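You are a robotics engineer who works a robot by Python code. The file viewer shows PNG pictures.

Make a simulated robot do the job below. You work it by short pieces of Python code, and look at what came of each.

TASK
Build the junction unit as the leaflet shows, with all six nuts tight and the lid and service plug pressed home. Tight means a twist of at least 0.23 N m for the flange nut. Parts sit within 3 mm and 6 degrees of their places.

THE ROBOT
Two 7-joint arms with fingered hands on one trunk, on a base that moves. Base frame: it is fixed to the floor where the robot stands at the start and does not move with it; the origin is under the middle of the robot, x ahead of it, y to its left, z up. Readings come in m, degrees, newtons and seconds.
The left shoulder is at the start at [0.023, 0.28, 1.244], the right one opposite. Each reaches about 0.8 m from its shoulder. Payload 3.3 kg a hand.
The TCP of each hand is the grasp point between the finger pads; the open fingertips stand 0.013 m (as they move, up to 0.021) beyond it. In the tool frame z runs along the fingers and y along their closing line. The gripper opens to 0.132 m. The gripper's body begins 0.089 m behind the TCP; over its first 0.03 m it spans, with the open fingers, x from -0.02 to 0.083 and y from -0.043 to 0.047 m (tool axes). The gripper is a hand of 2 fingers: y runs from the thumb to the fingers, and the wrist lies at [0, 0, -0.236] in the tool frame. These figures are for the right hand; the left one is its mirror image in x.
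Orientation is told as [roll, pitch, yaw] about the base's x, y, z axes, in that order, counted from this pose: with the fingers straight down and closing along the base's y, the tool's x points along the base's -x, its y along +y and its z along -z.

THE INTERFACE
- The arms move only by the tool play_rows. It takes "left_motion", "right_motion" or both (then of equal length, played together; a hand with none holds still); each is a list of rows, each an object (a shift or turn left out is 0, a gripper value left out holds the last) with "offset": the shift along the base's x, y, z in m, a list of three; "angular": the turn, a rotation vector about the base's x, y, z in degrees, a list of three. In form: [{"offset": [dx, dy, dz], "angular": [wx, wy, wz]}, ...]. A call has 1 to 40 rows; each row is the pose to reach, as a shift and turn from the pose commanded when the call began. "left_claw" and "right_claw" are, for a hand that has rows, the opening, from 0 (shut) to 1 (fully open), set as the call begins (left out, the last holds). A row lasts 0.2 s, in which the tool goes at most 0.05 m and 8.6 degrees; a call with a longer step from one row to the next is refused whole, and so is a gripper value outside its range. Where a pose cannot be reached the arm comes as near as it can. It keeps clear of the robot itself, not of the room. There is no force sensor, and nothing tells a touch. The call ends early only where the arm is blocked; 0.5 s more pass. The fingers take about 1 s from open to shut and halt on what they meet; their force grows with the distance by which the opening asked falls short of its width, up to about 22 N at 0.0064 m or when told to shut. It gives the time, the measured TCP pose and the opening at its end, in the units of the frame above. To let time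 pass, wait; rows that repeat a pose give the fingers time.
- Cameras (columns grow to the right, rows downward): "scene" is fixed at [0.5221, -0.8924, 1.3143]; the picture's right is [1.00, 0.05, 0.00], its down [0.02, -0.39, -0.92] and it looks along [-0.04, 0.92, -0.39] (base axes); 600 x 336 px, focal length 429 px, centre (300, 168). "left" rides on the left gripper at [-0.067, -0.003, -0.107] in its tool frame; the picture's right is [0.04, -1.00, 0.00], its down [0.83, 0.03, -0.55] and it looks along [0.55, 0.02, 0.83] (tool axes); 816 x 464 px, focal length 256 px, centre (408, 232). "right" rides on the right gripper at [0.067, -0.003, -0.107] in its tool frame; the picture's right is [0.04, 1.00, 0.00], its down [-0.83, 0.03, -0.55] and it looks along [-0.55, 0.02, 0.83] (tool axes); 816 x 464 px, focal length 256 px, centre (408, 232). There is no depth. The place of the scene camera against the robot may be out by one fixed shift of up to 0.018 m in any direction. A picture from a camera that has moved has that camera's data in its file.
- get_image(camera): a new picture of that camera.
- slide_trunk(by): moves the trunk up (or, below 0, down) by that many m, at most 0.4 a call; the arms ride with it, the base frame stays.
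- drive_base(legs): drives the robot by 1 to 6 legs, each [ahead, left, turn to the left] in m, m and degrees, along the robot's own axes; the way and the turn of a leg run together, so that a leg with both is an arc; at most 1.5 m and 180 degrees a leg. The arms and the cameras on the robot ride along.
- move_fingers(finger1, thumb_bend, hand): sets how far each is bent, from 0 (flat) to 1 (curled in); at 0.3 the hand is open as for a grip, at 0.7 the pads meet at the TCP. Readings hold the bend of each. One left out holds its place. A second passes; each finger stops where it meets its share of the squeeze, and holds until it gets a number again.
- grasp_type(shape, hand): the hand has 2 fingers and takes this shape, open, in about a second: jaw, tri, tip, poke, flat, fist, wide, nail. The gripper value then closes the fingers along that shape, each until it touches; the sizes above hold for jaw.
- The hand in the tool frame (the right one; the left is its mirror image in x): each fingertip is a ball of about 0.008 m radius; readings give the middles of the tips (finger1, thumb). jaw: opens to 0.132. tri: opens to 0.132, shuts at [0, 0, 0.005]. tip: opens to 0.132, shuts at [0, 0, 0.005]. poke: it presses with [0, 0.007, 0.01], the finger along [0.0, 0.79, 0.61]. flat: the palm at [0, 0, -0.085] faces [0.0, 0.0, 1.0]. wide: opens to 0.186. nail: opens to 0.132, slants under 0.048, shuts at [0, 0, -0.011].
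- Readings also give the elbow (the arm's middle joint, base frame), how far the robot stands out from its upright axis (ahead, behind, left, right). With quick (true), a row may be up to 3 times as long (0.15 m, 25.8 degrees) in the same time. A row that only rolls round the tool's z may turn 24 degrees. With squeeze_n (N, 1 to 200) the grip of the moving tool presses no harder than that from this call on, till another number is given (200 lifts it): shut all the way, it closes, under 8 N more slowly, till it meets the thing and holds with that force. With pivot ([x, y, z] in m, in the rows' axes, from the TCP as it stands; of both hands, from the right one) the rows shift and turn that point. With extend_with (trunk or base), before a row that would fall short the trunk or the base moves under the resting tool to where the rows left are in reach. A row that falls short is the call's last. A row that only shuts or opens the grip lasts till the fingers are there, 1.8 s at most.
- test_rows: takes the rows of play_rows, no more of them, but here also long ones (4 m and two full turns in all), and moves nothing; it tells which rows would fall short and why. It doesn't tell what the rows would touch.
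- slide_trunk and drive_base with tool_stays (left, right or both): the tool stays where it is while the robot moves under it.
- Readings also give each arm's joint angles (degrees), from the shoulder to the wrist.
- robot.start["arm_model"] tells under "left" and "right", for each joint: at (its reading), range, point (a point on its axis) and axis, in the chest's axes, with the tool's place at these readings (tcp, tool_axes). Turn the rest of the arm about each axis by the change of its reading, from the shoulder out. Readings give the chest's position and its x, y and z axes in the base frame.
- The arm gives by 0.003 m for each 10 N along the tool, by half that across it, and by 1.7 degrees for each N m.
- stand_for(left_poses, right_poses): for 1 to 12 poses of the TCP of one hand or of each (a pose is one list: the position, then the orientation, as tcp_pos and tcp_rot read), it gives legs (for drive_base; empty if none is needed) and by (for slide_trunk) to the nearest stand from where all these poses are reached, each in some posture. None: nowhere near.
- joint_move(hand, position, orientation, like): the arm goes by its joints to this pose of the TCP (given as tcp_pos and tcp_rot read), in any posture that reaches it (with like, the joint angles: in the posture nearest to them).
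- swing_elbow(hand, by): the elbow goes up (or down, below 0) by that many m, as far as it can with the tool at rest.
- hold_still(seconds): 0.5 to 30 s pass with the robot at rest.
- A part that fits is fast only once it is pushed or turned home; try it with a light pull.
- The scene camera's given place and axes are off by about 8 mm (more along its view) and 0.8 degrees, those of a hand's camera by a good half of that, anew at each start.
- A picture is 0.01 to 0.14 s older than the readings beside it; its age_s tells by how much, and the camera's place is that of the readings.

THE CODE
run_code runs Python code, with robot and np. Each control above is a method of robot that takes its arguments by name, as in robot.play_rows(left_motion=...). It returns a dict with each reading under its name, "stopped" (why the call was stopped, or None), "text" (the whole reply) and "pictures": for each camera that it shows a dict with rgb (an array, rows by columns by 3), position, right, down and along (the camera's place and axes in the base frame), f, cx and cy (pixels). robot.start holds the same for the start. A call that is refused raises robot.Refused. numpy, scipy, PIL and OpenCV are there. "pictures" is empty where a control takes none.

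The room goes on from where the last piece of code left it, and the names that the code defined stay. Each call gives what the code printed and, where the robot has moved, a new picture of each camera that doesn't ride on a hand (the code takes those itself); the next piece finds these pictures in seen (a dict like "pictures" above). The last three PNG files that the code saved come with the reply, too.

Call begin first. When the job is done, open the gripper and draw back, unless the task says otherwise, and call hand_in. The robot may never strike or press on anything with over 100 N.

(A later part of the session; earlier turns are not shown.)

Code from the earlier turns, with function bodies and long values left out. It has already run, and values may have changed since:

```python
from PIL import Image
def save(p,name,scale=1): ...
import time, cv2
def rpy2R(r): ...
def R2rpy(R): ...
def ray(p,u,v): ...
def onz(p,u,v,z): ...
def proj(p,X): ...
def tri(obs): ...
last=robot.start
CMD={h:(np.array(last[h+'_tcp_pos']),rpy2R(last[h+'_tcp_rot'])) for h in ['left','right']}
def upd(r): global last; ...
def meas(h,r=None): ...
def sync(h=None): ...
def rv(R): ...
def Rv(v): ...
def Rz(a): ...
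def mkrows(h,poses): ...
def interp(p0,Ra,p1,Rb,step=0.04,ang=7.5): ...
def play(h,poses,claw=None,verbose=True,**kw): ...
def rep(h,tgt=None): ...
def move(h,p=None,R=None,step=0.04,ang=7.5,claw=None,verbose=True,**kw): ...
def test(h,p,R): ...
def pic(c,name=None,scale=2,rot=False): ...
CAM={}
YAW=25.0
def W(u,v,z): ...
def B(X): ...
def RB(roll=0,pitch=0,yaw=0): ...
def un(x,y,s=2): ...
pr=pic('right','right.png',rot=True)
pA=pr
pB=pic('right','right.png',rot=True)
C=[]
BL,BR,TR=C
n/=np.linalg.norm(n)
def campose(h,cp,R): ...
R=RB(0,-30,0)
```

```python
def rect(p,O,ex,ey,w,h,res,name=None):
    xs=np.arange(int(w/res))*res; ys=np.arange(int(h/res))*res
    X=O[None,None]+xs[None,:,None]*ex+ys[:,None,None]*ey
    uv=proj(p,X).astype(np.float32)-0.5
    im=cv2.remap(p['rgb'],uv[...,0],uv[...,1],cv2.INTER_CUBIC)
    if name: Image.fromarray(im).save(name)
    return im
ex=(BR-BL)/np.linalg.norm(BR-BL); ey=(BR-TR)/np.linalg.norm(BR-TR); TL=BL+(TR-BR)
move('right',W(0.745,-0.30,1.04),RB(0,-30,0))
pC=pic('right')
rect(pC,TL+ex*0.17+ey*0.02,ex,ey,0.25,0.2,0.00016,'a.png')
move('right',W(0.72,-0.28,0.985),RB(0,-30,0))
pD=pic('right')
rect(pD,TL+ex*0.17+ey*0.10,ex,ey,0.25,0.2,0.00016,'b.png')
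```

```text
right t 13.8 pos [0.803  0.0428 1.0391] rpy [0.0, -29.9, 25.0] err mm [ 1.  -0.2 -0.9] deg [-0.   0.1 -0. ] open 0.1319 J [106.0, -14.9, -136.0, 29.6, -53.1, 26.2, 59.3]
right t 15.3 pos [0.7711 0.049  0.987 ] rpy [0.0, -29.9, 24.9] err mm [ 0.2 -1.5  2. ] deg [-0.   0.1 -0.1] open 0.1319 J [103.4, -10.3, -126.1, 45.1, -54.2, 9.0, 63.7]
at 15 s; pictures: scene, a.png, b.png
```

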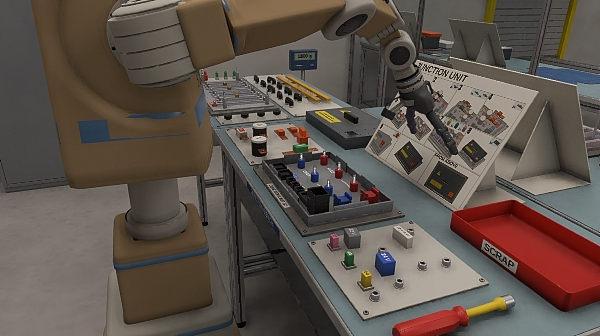

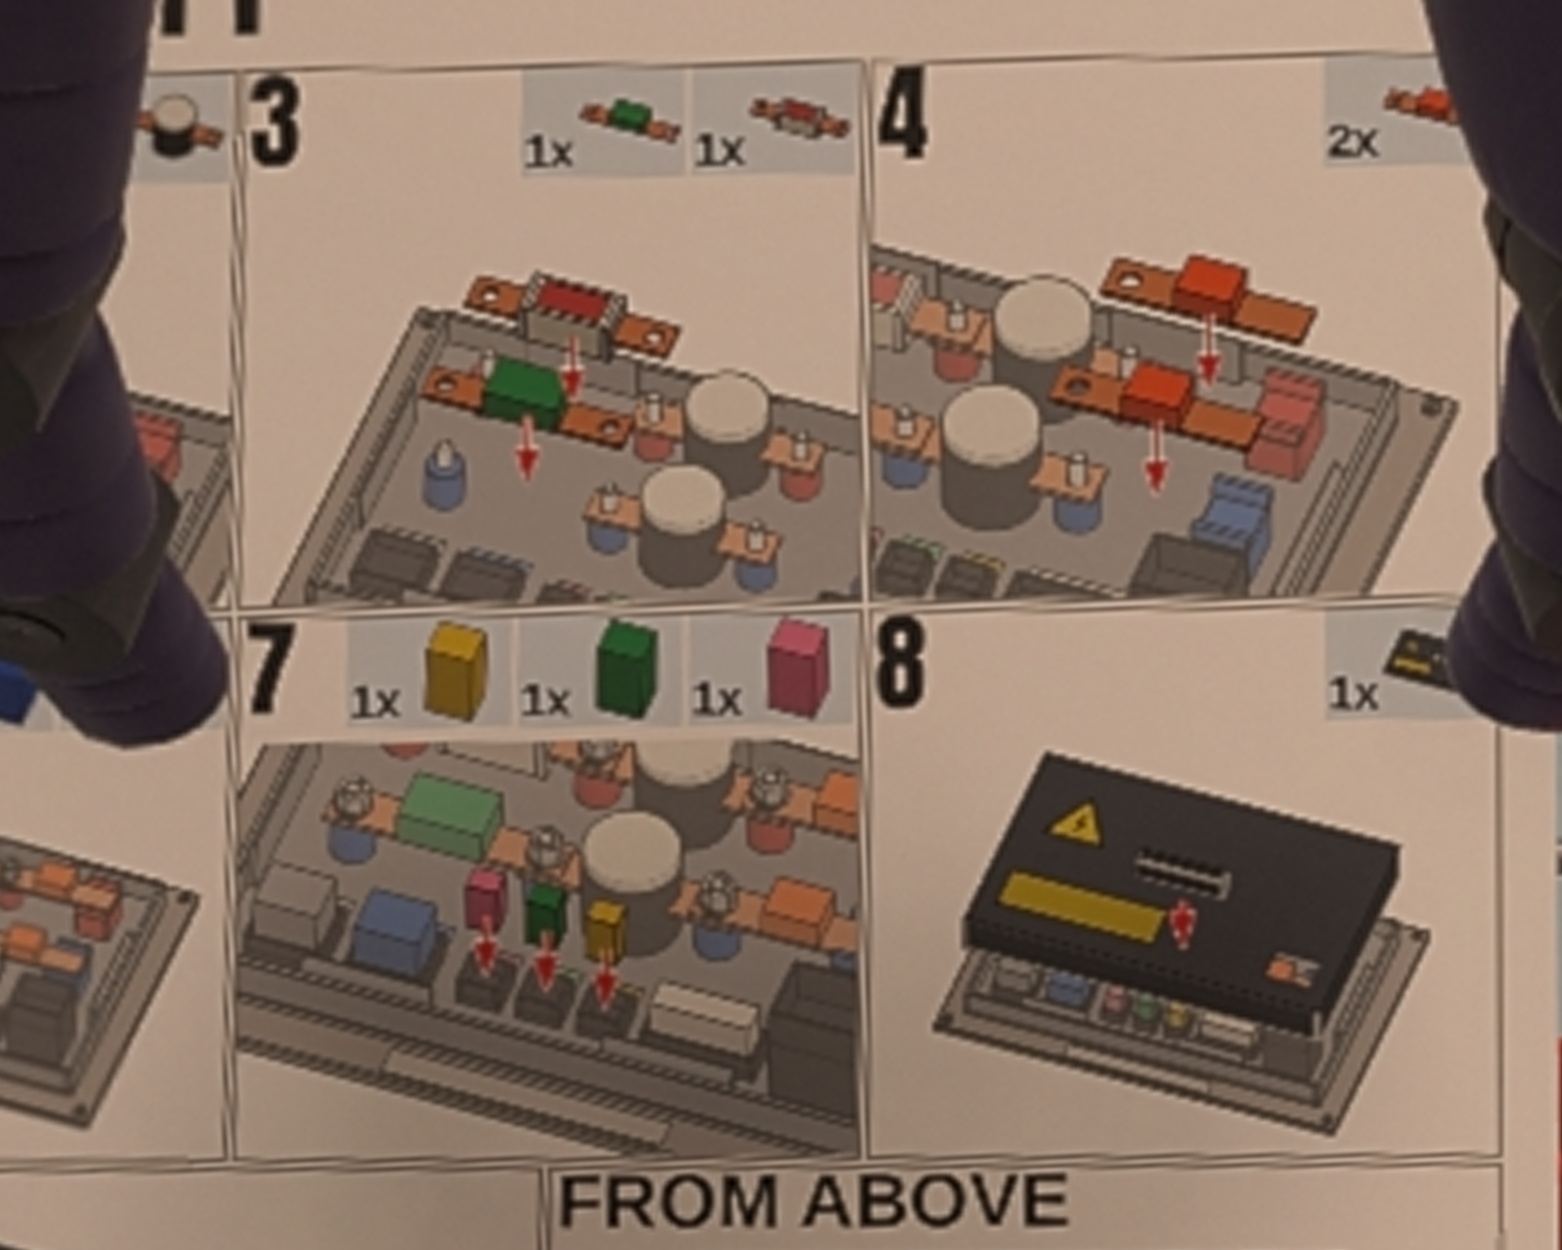

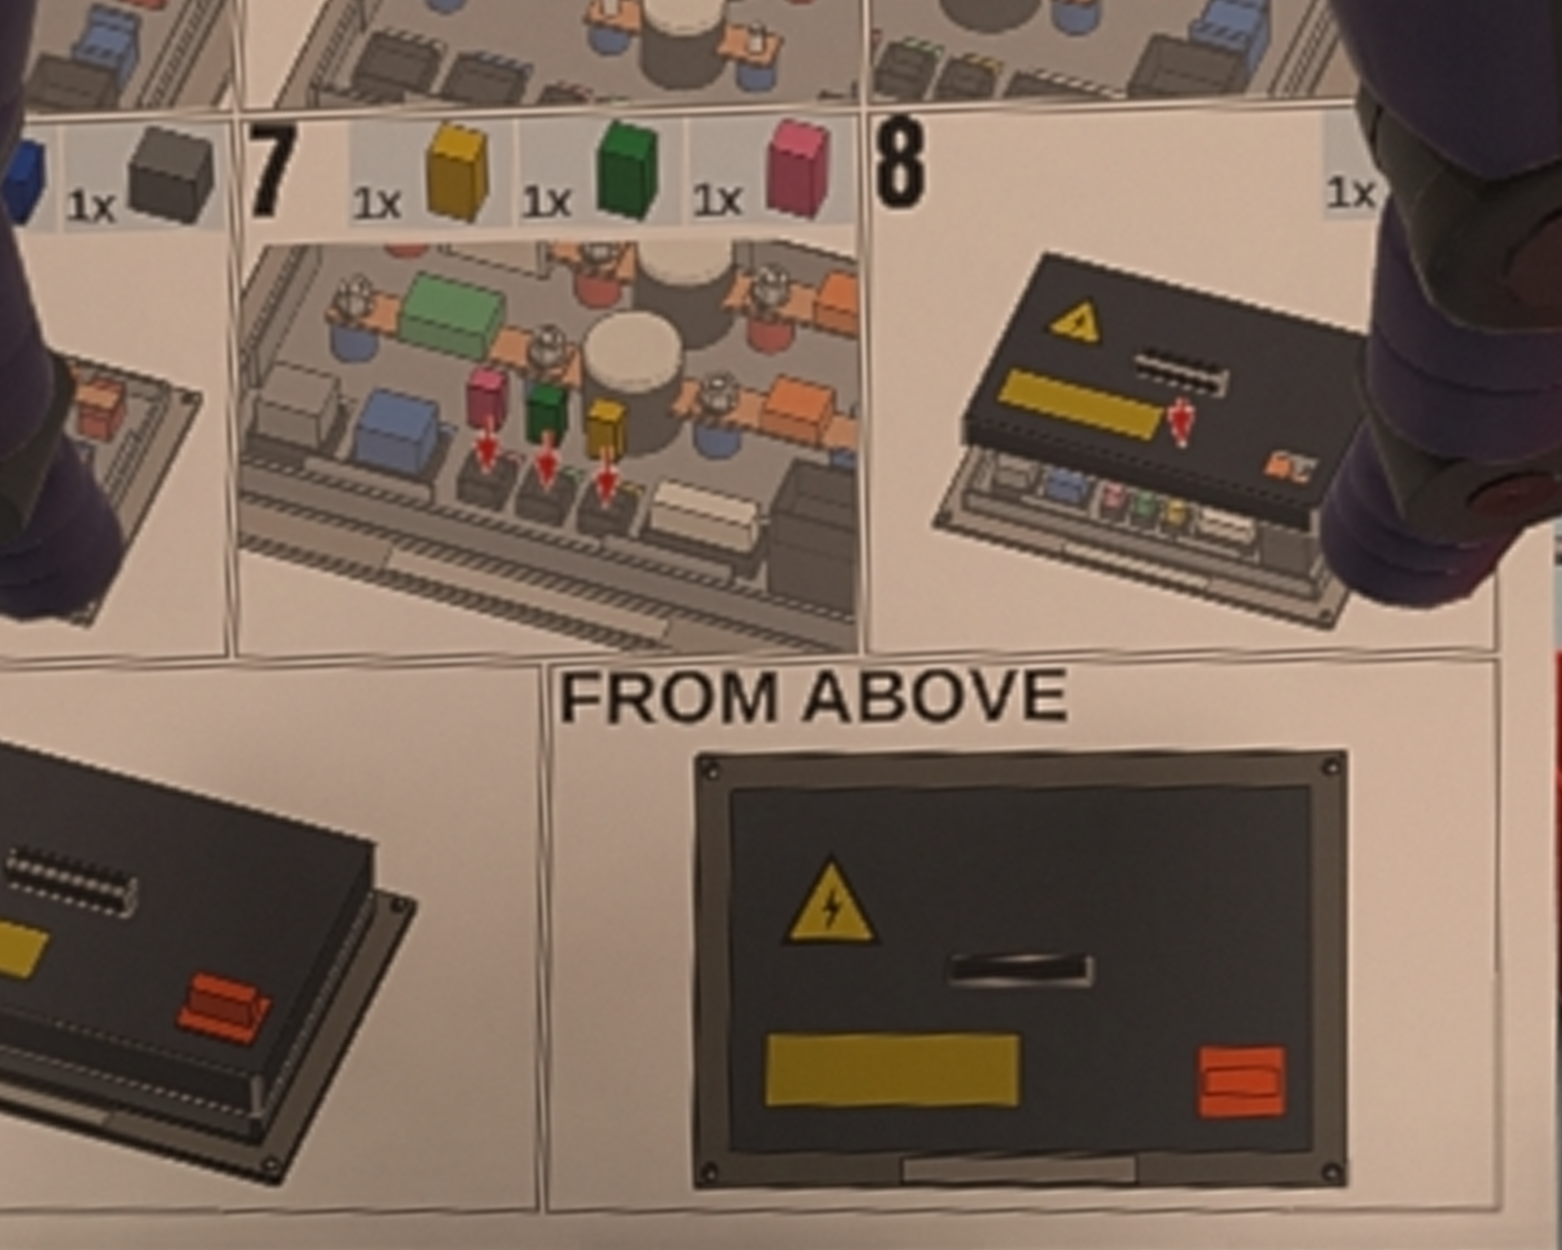

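```python
move('right',W(0.66,-0.29,1.08),RB(0,-30,0))
r=upd(robot.drive_base(legs=[[0,0.16,0]])); print(r['stopped'],r['robot x, y, heading']); sync()
move('right',W(0.74,-0.135,1.035),RB(0,-30,0))
pE=pic('right')
rect(pE,TL+ex*0.0+ey*0.02,ex,ey,0.25,0.2,0.00016,'a.png')
move('right',W(0.715,-0.115,0.985),RB(0,-30,0))
pF=pic('right')
rect(pF,TL+ex*0.0+ey*0.10,ex,ey,0.25,0.2,0.00016,'b.png')
move('right',W(0.64,-0.14,1.08),RB(0,-30,0))
```

```text
right t 16.5 pos [0.7194 0.0136 1.0813] rpy [-0.1, -29.8, 25.0] err mm [-1.3 -2.5  1.3] deg [-0.2  0.1 -0. ] open 0.1319 J [118.6, 1.1, -113.2, 73.4, -66.9, 4.2, 73.4]
None [0.1059, 0.0096, 24.9]
right t 20.3 pos [0.728  0.192  1.0337] rpy [-0.1, -29.8, 25.0] err mm [ 0.3  1.6 -1.3] deg [-0.2  0.1 -0. ] open 0.1319 J [104.6, -15.1, -128.9, 28.4, -57.7, 20.6, 54.8]
right t 21.8 pos [0.6945 0.2005 0.9846] rpy [-0.1, -29.8, 25.0] err mm [-2.1  2.6 -0.4] deg [-0.2  0.1 -0. ] open 0.1319 J [101.4, -10.9, -120.0, 43.0, -58.1, 4.6, 60.2]
right t 23.2 pos [0.6396 0.1461 1.0801] rpy [0.0, -30.3, 25.1] err mm [0.4 2.5 0.1] deg [ 0.1 -0.3  0.1] open 0.1319 J [117.7, 4.7, -108.5, 80.5, -70.7, -0.5, 76.0]
at 23 s; pictures: scene, a.png, b.png
```

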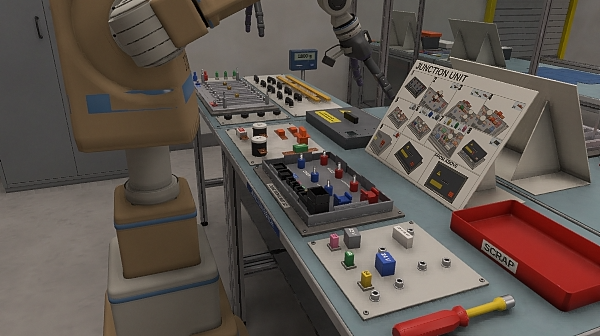

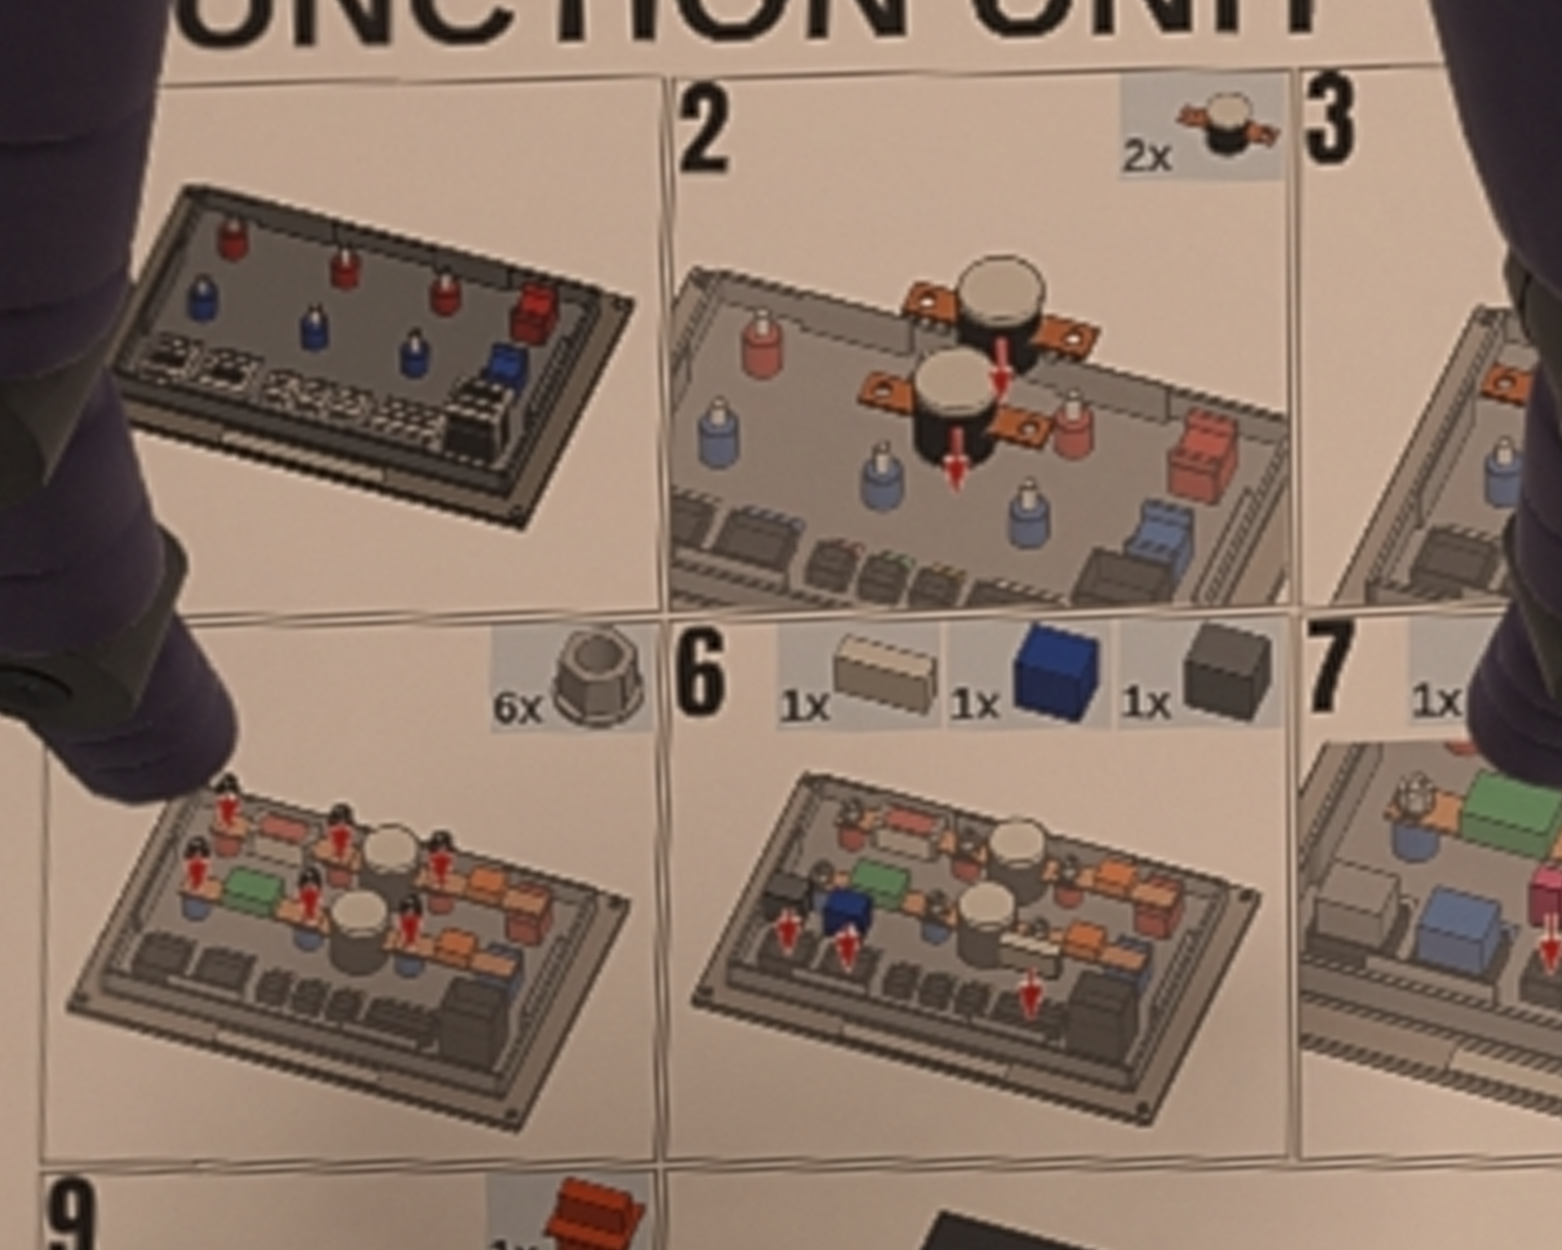

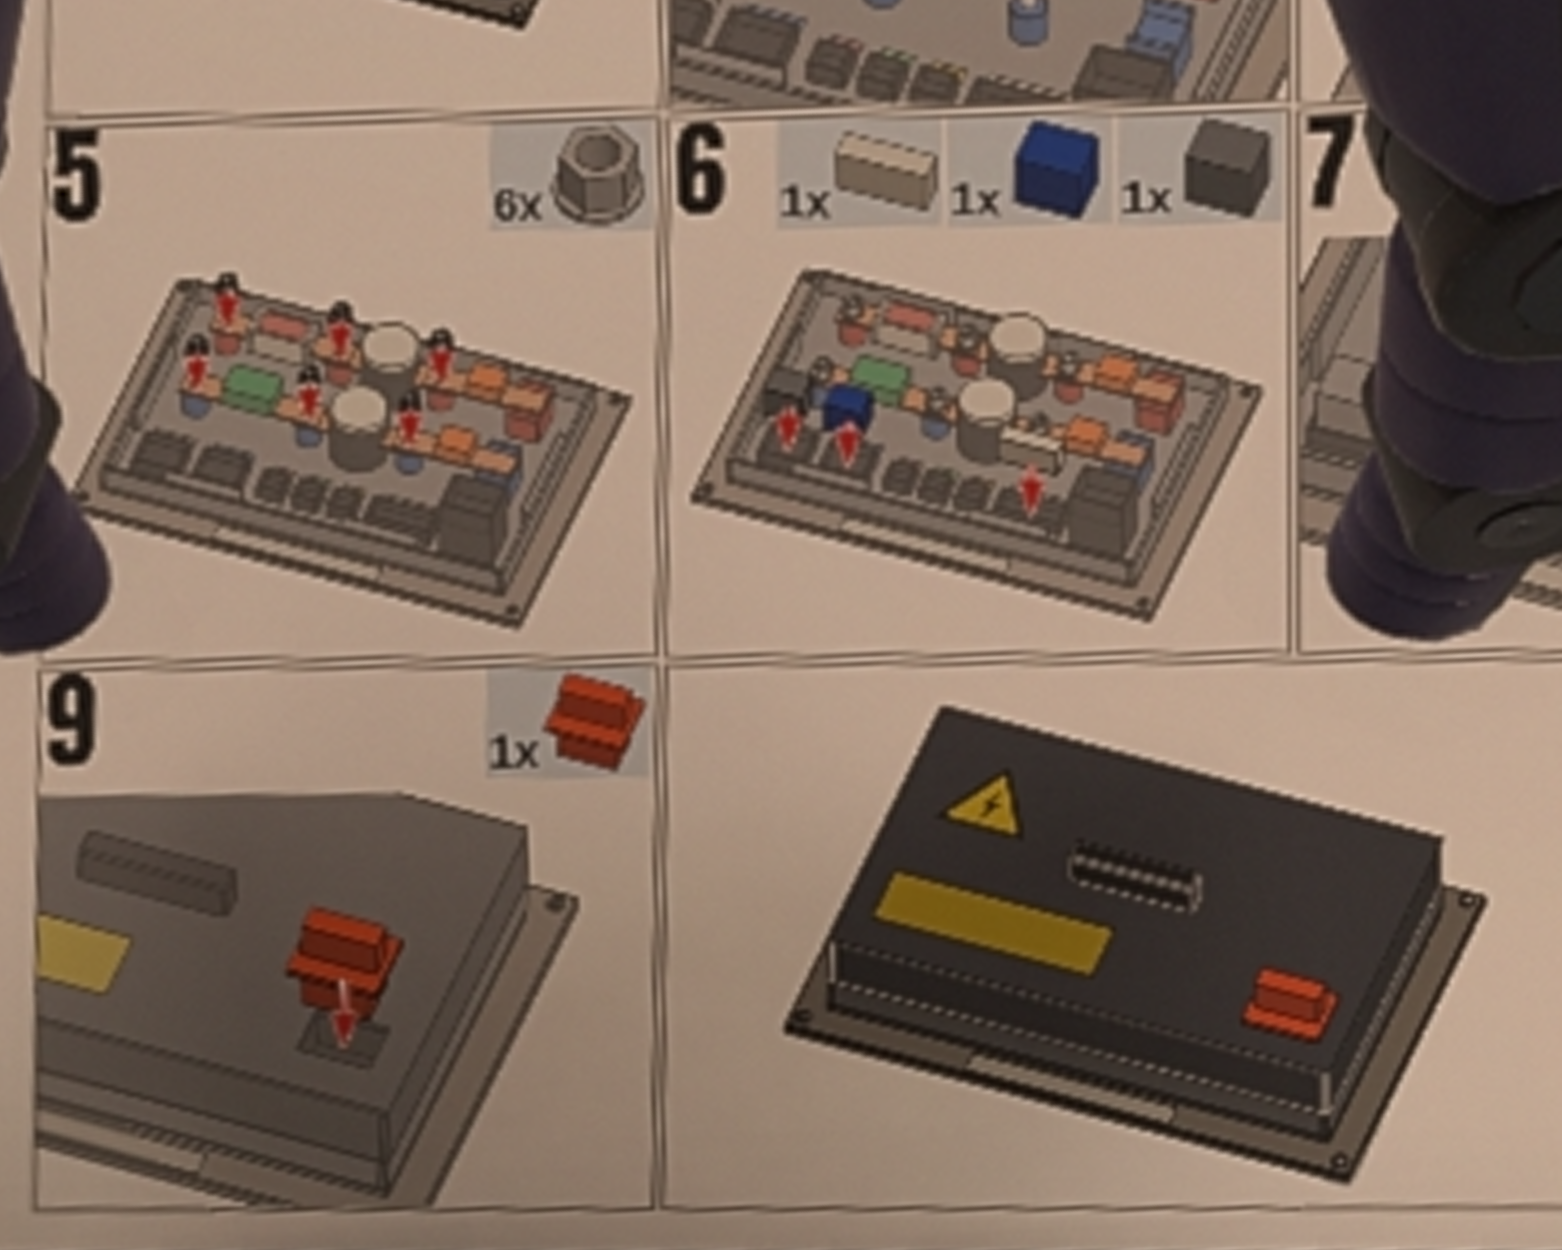

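```python
move('right',W(0.48,-0.19,1.02),RB(0,0,0))
for i in range(3):
    upd(robot.hold_still(seconds=0.5)); rep('right')
print(last['text'])
pr=pic('right','right.png',rot=True)
```

```text
right t 25.4 pos [0.5142 0.032  1.0183] rpy [-0.2, 0.0, 25.2] err mm [-1.1  1.3 -1.7] deg [-0.2 -0.1  0.2] open 0.1319 J [118.7, 15.3, -110.9, 102.0, -71.8, 23.3, 85.1]
right t 25.9 pos [0.5148 0.0323 1.0199] rpy [-0.2, -0.1, 25.2] err mm [-0.5  1.6 -0.1] deg [-0.1 -0.2  0.2] open 0.1319 J [118.6, 15.3, -110.9, 101.7, -71.8, 23.3, 84.8]
right t 26.4 pos [0.5148 0.0323 1.02  ] rpy [-0.2, -0.1, 25.2] err mm [-0.5  1.6  0. ] deg [-0.1 -0.2  0.2] open 0.1319 J [118.7, 15.3, -110.9, 101.7, -71.8, 23.3, 84.8]
right t 26.9 pos [0.5149 0.0323 1.02  ] rpy [-0.2, -0.1, 25.2] err mm [-0.4  1.6  0. ] deg [-0.1 -0.2  0.2] open 0.1319 J [118.7, 15.3, -110.9, 101.7, -71.8, 23.3, 84.8]
t: 26.9
left_tcp_pos: [0.2981, 0.4489, 1.1797]
left_tcp_rot: [-0.4, 0.0, 25.2]
left_opening: 0.1317
left_shape: jaw
left_bend: [0.3, 0.3]
left_fingertips: [[-0.0008, 0.0737, 0.0047], [0.0005, -0.075, 0.0044]]
left_joint angles: [155.0, 30.9, -134.9, 100.9, -78.1, 49.7, -126.0]
left_elbow: [0.0716, 0.4483, 1.4665]
right_tcp_pos: [0.5149, 0.0323, 1.02]
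right_tcp_rot: [-0.2, -0.1, 25.2]
right_opening: 0.1319
right_shape: jaw
right_bend: [0.3, 0.3]
right_fingertips: [[-0.0003, 0.0737, 0.0053], [-0.0001, -0.0734, 0.005]]
right_joint angles: [118.7, 15.3, -110.9, 101.7, -71.8, 23.3, 84.8]
right_elbow: [0.5016, -0.1733, 1.3651]
trunk travel left (down, up): [-0.524, 0.237]
robot x, y, heading: [0.1059, 0.0095, 24.9]
stands out: [0.449, 0.296, 0.488, 0.391]
chest position: [0.1124, 0.0135, 1.2431]
chest axes: [[0.908, 0.4186, -0.0184], [-0.4187, 0.9081, -0.0007], [0.0164, 0.0083, 0.9998]]
at 27 s; pictures: scene, right.png
```

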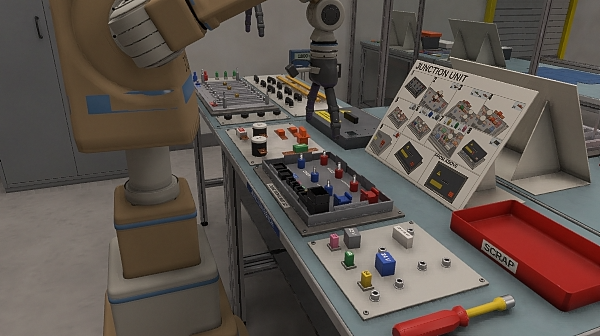

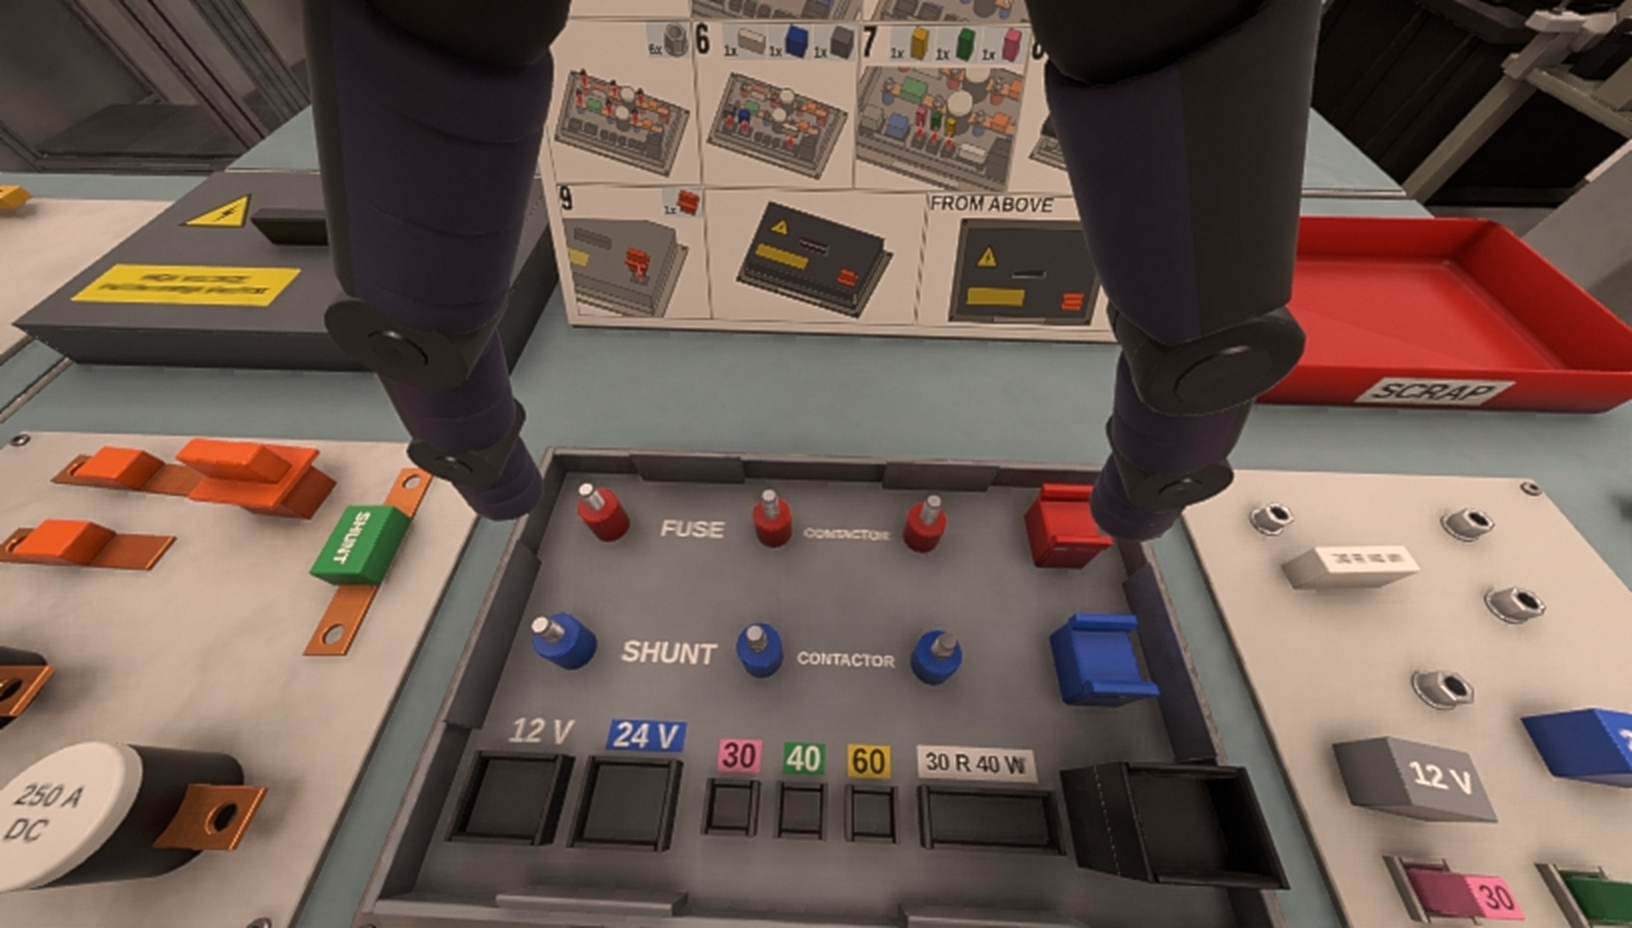

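```python
def settle(t=0.5): return upd(robot.hold_still(seconds=t))
settle(); sync()
VIEWS={'left':[],'right':[]}
def snap(h,tag='',name=None,rot=False,wait=True):
    if wait: settle()
    r=upd(robot.get_image(camera=h)); p=r['pictures'][h]
    p['tcp']=meas(h,r); p['cmd']=CMD[h]; p['tag']=tag; p['hand']=h; p['J']=r[h+'_joint angles']; p['open']=r[h+'_opening']; p['tips']=r[h+'_fingertips']
    VIEWS[h].append(p)
    if name:
        im=Image.fromarray(p['rgb']).resize((1632,928),Image.LANCZOS)
        if rot: im=im.rotate(180)
        im.save(name)
    return p
lst=[(0.48,-0.19,1.02,0,0,0),(0.52,-0.14,0.98,0,0,0),(0.52,-0.24,0.98,0,0,0),(0.47,-0.22,1.0,0,20,0),(0.50,-0.20,1.0,0,0,-40),(0.48,-0.22,1.0,0,0,-70),
(0.50,-0.17,1.0,15,10,0),(0.50,-0.2,1.0,-15,10,0),(0.50,-0.16,1.0,0,0,45),(0.47,-0.15,1.0,0,0,90),(0.44,-0.17,1.0,0,0,135),(0.43,-0.19,1.0,0,0,180),(0.43,-0.24,0.98,0,0,180),(0.44,-0.21,1.0,0,0,220)]
for u,v,z,ro,pi,ya in lst:
    r=move('right',W(u,v,z),RB(ro,pi,ya),verbose=False)
    if r['stopped']: break
    snap('right','cal'); rep('right')
Image.fromarray(VIEWS['right'][-3]['rgb']).resize((1632,928),Image.LANCZOS).save('a.png')
```

```text
Traceback (most recent call last):
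  File "code13", line 20, in <module>
    snap('right','cal'); rep('right')
    ~~~~^^^^^^^^^^^^^^^
  File "code13", line 8, in snap
    p['tcp']=meas(h,r); p['cmd']=CMD[h]; p['tag']=tag; p['hand']=h; p['J']=r[h+'_joint angles']; p['open']=r[h+'_opening']; p['tips']=r[h+'_fingertips']
             ~~~~^^^^^
  File "code3", line 10, in meas
    return np.array(r[h+'_tcp_pos']),rpy2R(r[h+'_tcp_rot'])
                    ~^^^^^^^^^^^^^^
KeyError: 'right_tcp_pos'
at 28 s; pictures: scene
```

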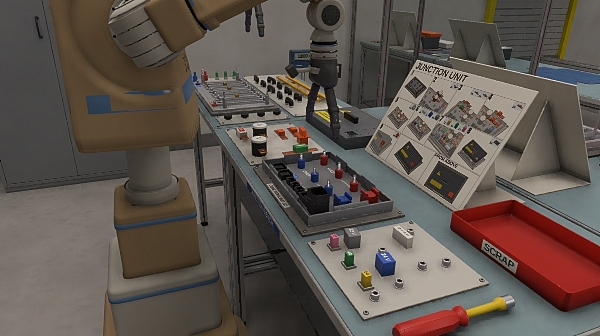

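```python
settle()
def snap(h,tag='',name=None,rot=False,wait=True):
    if wait: settle()
    r=last; p=robot.get_image(camera=h)['pictures'][h]
    p['tcp']=meas(h,r); p['cmd']=CMD[h]; p['tag']=tag; p['hand']=h; p['J']=r[h+'_joint angles']; p['open']=r[h+'_opening']; p['tips']=r[h+'_fingertips']
    VIEWS[h].append(p)
    if name:
        im=Image.fromarray(p['rgb']).resize((1632,928),Image.LANCZOS)
        if rot: im=im.rotate(180)
        im.save(name)
    return p
for u,v,z,ro,pi,ya in lst:
    r=move('right',W(u,v,z),RB(ro,pi,ya),verbose=False)
    if r['stopped']: break
    q=snap('right','cal'); rep('right')
    p,R=q['tcp']; print('   cam in tool',R.T@(q['position']-p), rv((R.T@np.array([q['right'],q['down'],q['along']]).T)@CAM['right'][1].T))
Image.fromarray(VIEWS['right'][-3]['rgb']).resize((1632,928),Image.LANCZOS).save('a.png')
```

```text
right t 29.7 pos [0.5153 0.03   1.0175] rpy [0.2, -0.2, 24.7] err mm [-0.  -0.7 -2.5] deg [ 0.3 -0.1 -0.3] open 0.1319 J [118.6, 16.1, -110.7, 102.5, -71.6, 22.9, 85.5]
   cam in tool [ 0.0662 -0.002  -0.1079] [ 0.0429 -0.1085  0.2139]
right t 31.1 pos [0.5298 0.0943 0.9798] rpy [0.2, -0.3, 24.7] err mm [-0.6  1.4 -0.2] deg [ 0.3 -0.2 -0.3] open 0.1319 J [111.7, 3.0, -114.5, 82.5, -69.1, 23.3, 79.5]
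   cam in tool [ 0.0663 -0.0016 -0.1086] [ 0.088  -0.0281  0.1869]
right t 32.7 pos [0.5719 0.0023 0.9799] rpy [0.2, -0.3, 24.7] err mm [-0.8  0.1 -0.1] deg [ 0.3 -0.2 -0.3] open 0.1319 J [114.1, 20.0, -118.5, 94.2, -68.0, 20.0, 72.8]
   cam in tool [ 0.0655 -0.0024 -0.1074] [-0.0496  0.0965  0.219 ]
right t 34.2 pos [ 0.5187 -0.0025  1.0002] rpy [0.0, 19.9, 24.6] err mm [-0.2 -1.7  0.2] deg [ 0.  -0.1 -0.4] open 0.1319 J [116.0, 9.0, -126.5, 80.3, -71.6, 48.1, 64.7]
   cam in tool [ 0.0664 -0.0016 -0.1071] [0.0364 0.0145 0.1566]
right t 36.4 pos [0.5373 0.0287 1.    ] rpy [0.0, -0.2, -15.0] err mm [-0.4 -1.3  0. ] deg [-0.1 -0.2  0. ] open 0.1319 J [116.7, 15.8, -114.7, 97.8, -69.4, 22.0, 120.5]
   cam in tool [ 0.0657 -0.003  -0.1085] [-0.0013  0.0618  0.1281]
right t 38.1 pos [0.527  0.0017 1.0006] rpy [0.2, -0.2, -44.9] err mm [-1.  -1.8  0.6] deg [ 0.  -0.3  0.1] open 0.1319 J [117.5, 20.8, -113.8, 106.1, -69.9, 19.7, 153.4]
   cam in tool [ 0.0667 -0.0013 -0.1067] [ 0.1545 -0.0978  0.1881]
right t 40.9 pos [0.5272 0.0554 0.9994] rpy [15.2, 10.0, 24.8] err mm [ 2.2 -1.8 -0.6] deg [ 0.2  0.1 -0.2] open 0.1319 J [115.8, 18.9, -121.7, 90.0, -53.3, 37.1, 77.5]
   cam in tool [ 0.068  -0.0024 -0.1061] [ 0.186  -0.1829  0.1076]
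right t 42.6 pos [0.5397 0.0302 0.9992] rpy [-14.7, 9.8, 24.7] err mm [ 2.   0.2 -0.8] deg [ 0.4 -0.1 -0.4] open 0.1319 J [119.8, -8.7, -135.0, 75.2, -69.1, 46.2, 71.3]
   cam in tool [ 0.0682 -0.003  -0.1081] [ 0.1108 -0.0752  0.1072]
right t 44.9 pos [0.5203 0.0656 0.9987] rpy [0.1, 0.1, 69.8] err mm [-0.5 -0.7 -1.3] deg [-0.1  0.1 -0.2] open 0.1319 J [124.3, 4.6, -127.7, 95.9, -52.3, 29.8, 45.1]
   cam in tool [ 0.067  -0.0024 -0.1091] [ 0.0039 -0.0402  0.2211]
right t 47.0 pos [0.4883 0.0631 0.9994] rpy [0.1, 0.1, 114.9] err mm [-1.1  0.4 -0.6] deg [-0.1  0.  -0.1] open 0.1319 J [127.1, 3.8, -127.4, 103.4, -48.8, 27.9, 7.5]
   cam in tool [ 0.0689 -0.0031 -0.1075] [-0.0212 -0.0468  0.0259]
right t 49.0 pos [0.4709 0.0306 0.9991] rpy [0.3, 0.2, 159.8] err mm [ 0.3 -1.3 -0.9] deg [-0.4 -0.1 -0.2] open 0.1319 J [130.4, 7.6, -128.1, 114.0, -46.5, 24.1, -32.7]
   cam in tool [ 0.0675 -0.0022 -0.1081] [ 0.0063 -0.0342  0.2198]
right t 51.2 pos [0.4693 0.0085 0.9997] rpy [0.0, -0.3, -155.2] err mm [-0.7 -1.  -0.3] deg [-0.1  0.3 -0.2] open 0.1319 J [131.1, 11.9, -128.1, 118.8, -47.5, 22.2, -78.1]
   cam in tool [ 0.067  -0.0032 -0.1079] [0.0893 0.1113 0.1154]
right t 52.7 pos [ 0.4898 -0.0371  0.9788] rpy [-0.1, -0.3, -155.3] err mm [-1.3 -1.3 -1.2] deg [-0.   0.3 -0.3] open 0.1319 J [125.3, 22.6, -127.2, 122.1, -54.9, 15.7, -86.0]
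   cam in tool [ 0.0669 -0.0031 -0.1083] [-0.0889  0.014   0.0616]
right t 54.8 pos [ 0.4883 -0.0062  1.001 ] rpy [0.4, -0.3, -115.3] err mm [ 0.8 -1.8  1. ] deg [-0.4 -0.2 -0.3] open 0.1319 J [128.1, 16.4, -125.6, 117.6, -53.8, 21.2, -123.2]
   cam in tool [ 0.0664 -0.0034 -0.1069] [ 0.0671 -0.0418  0.2258]
at 55 s; pictures: scene, a.png
```

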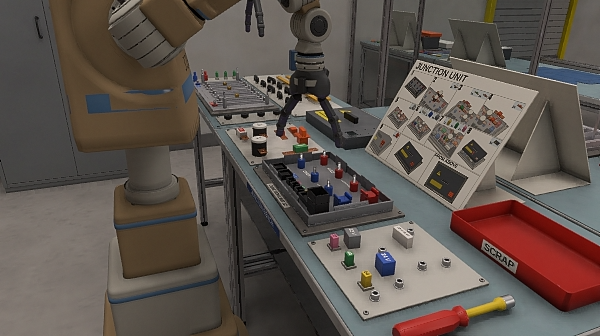

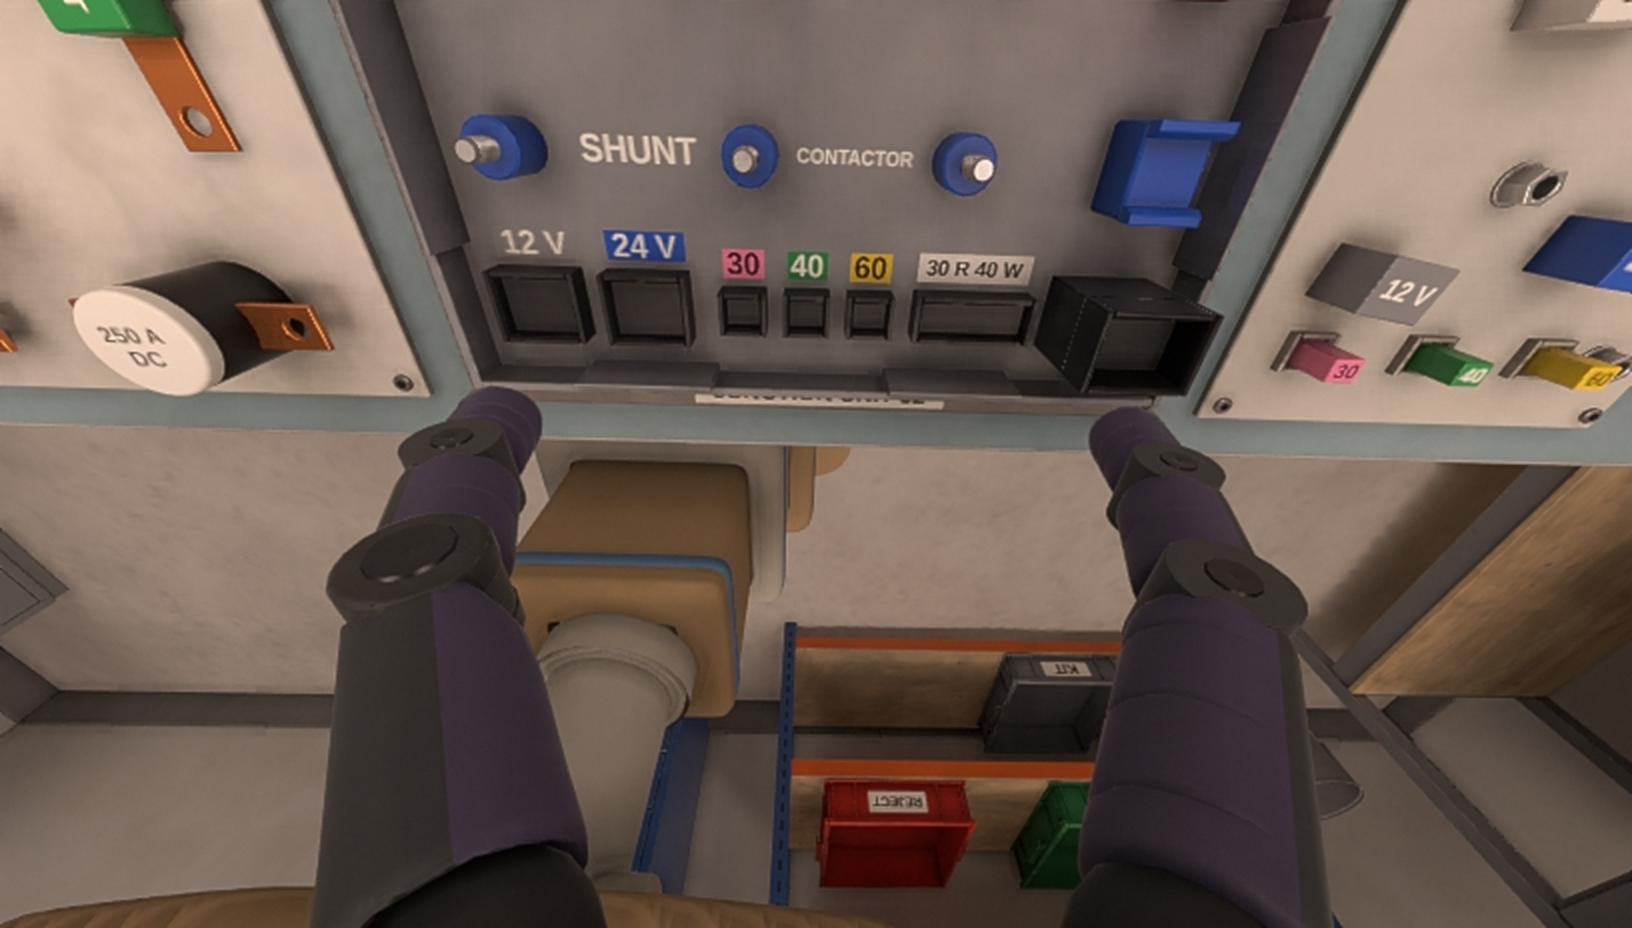

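```python
V=VIEWS['right']
print(len(V))
# rough floor height from label '40'
X,e=tri([(V[0],*un(804,758)),(V[11],807/2,266/2)]);print(B(X),e)
X,e=tri([(V[0],*un(756,635)),(V[11],744/2,159/2)]);print(B(X),e)
def ortho(p,u0,u1,v0,v1,z,res,name=None,pf=None):
    # image: up = +u, left = +v ; pixel centre (j,i) -> u=u1-(i+.5)res, v=v1-(j+.5)res
    us=u1-(np.arange(int(round((u1-u0)/res)))+.5)*res; vs=v1-(np.arange(int(round((v1-v0)/res)))+.5)*res
    G=np.stack(np.broadcast_arrays(us[:,None],vs[None,:],z),-1)@Rz(YAW).T
    uv=(pf or proj)(p,G).astype(np.float32)-0.5
    im=cv2.remap(p['rgb'],uv[...,0],uv[...,1],cv2.INTER_CUBIC)
    if name: Image.fromarray(im).save(name)
    return im
ims=[ortho(p,0.35,0.62,-0.42,0.02,0.862,0.001) for p in V]+[np.zeros((270,440,3),np.uint8)]*2
Image.fromarray(np.vstack([np.hstack(ims[i*4:i*4+4]) for i in range(4)])).save('a.png')
ortho(V[0],0.35,0.62,-0.42,0.02,0.862,0.00025,'b.png');
```

```text
14
[ 0.4337 -0.185   0.826 ] [[-0.1, 0.0], [-0.1, 0.0]]
[ 0.4831 -0.1592  0.8667] [[0.3, 0.0], [0.4, 0.0]]
at 55 s; pictures: a.png, b.png
```

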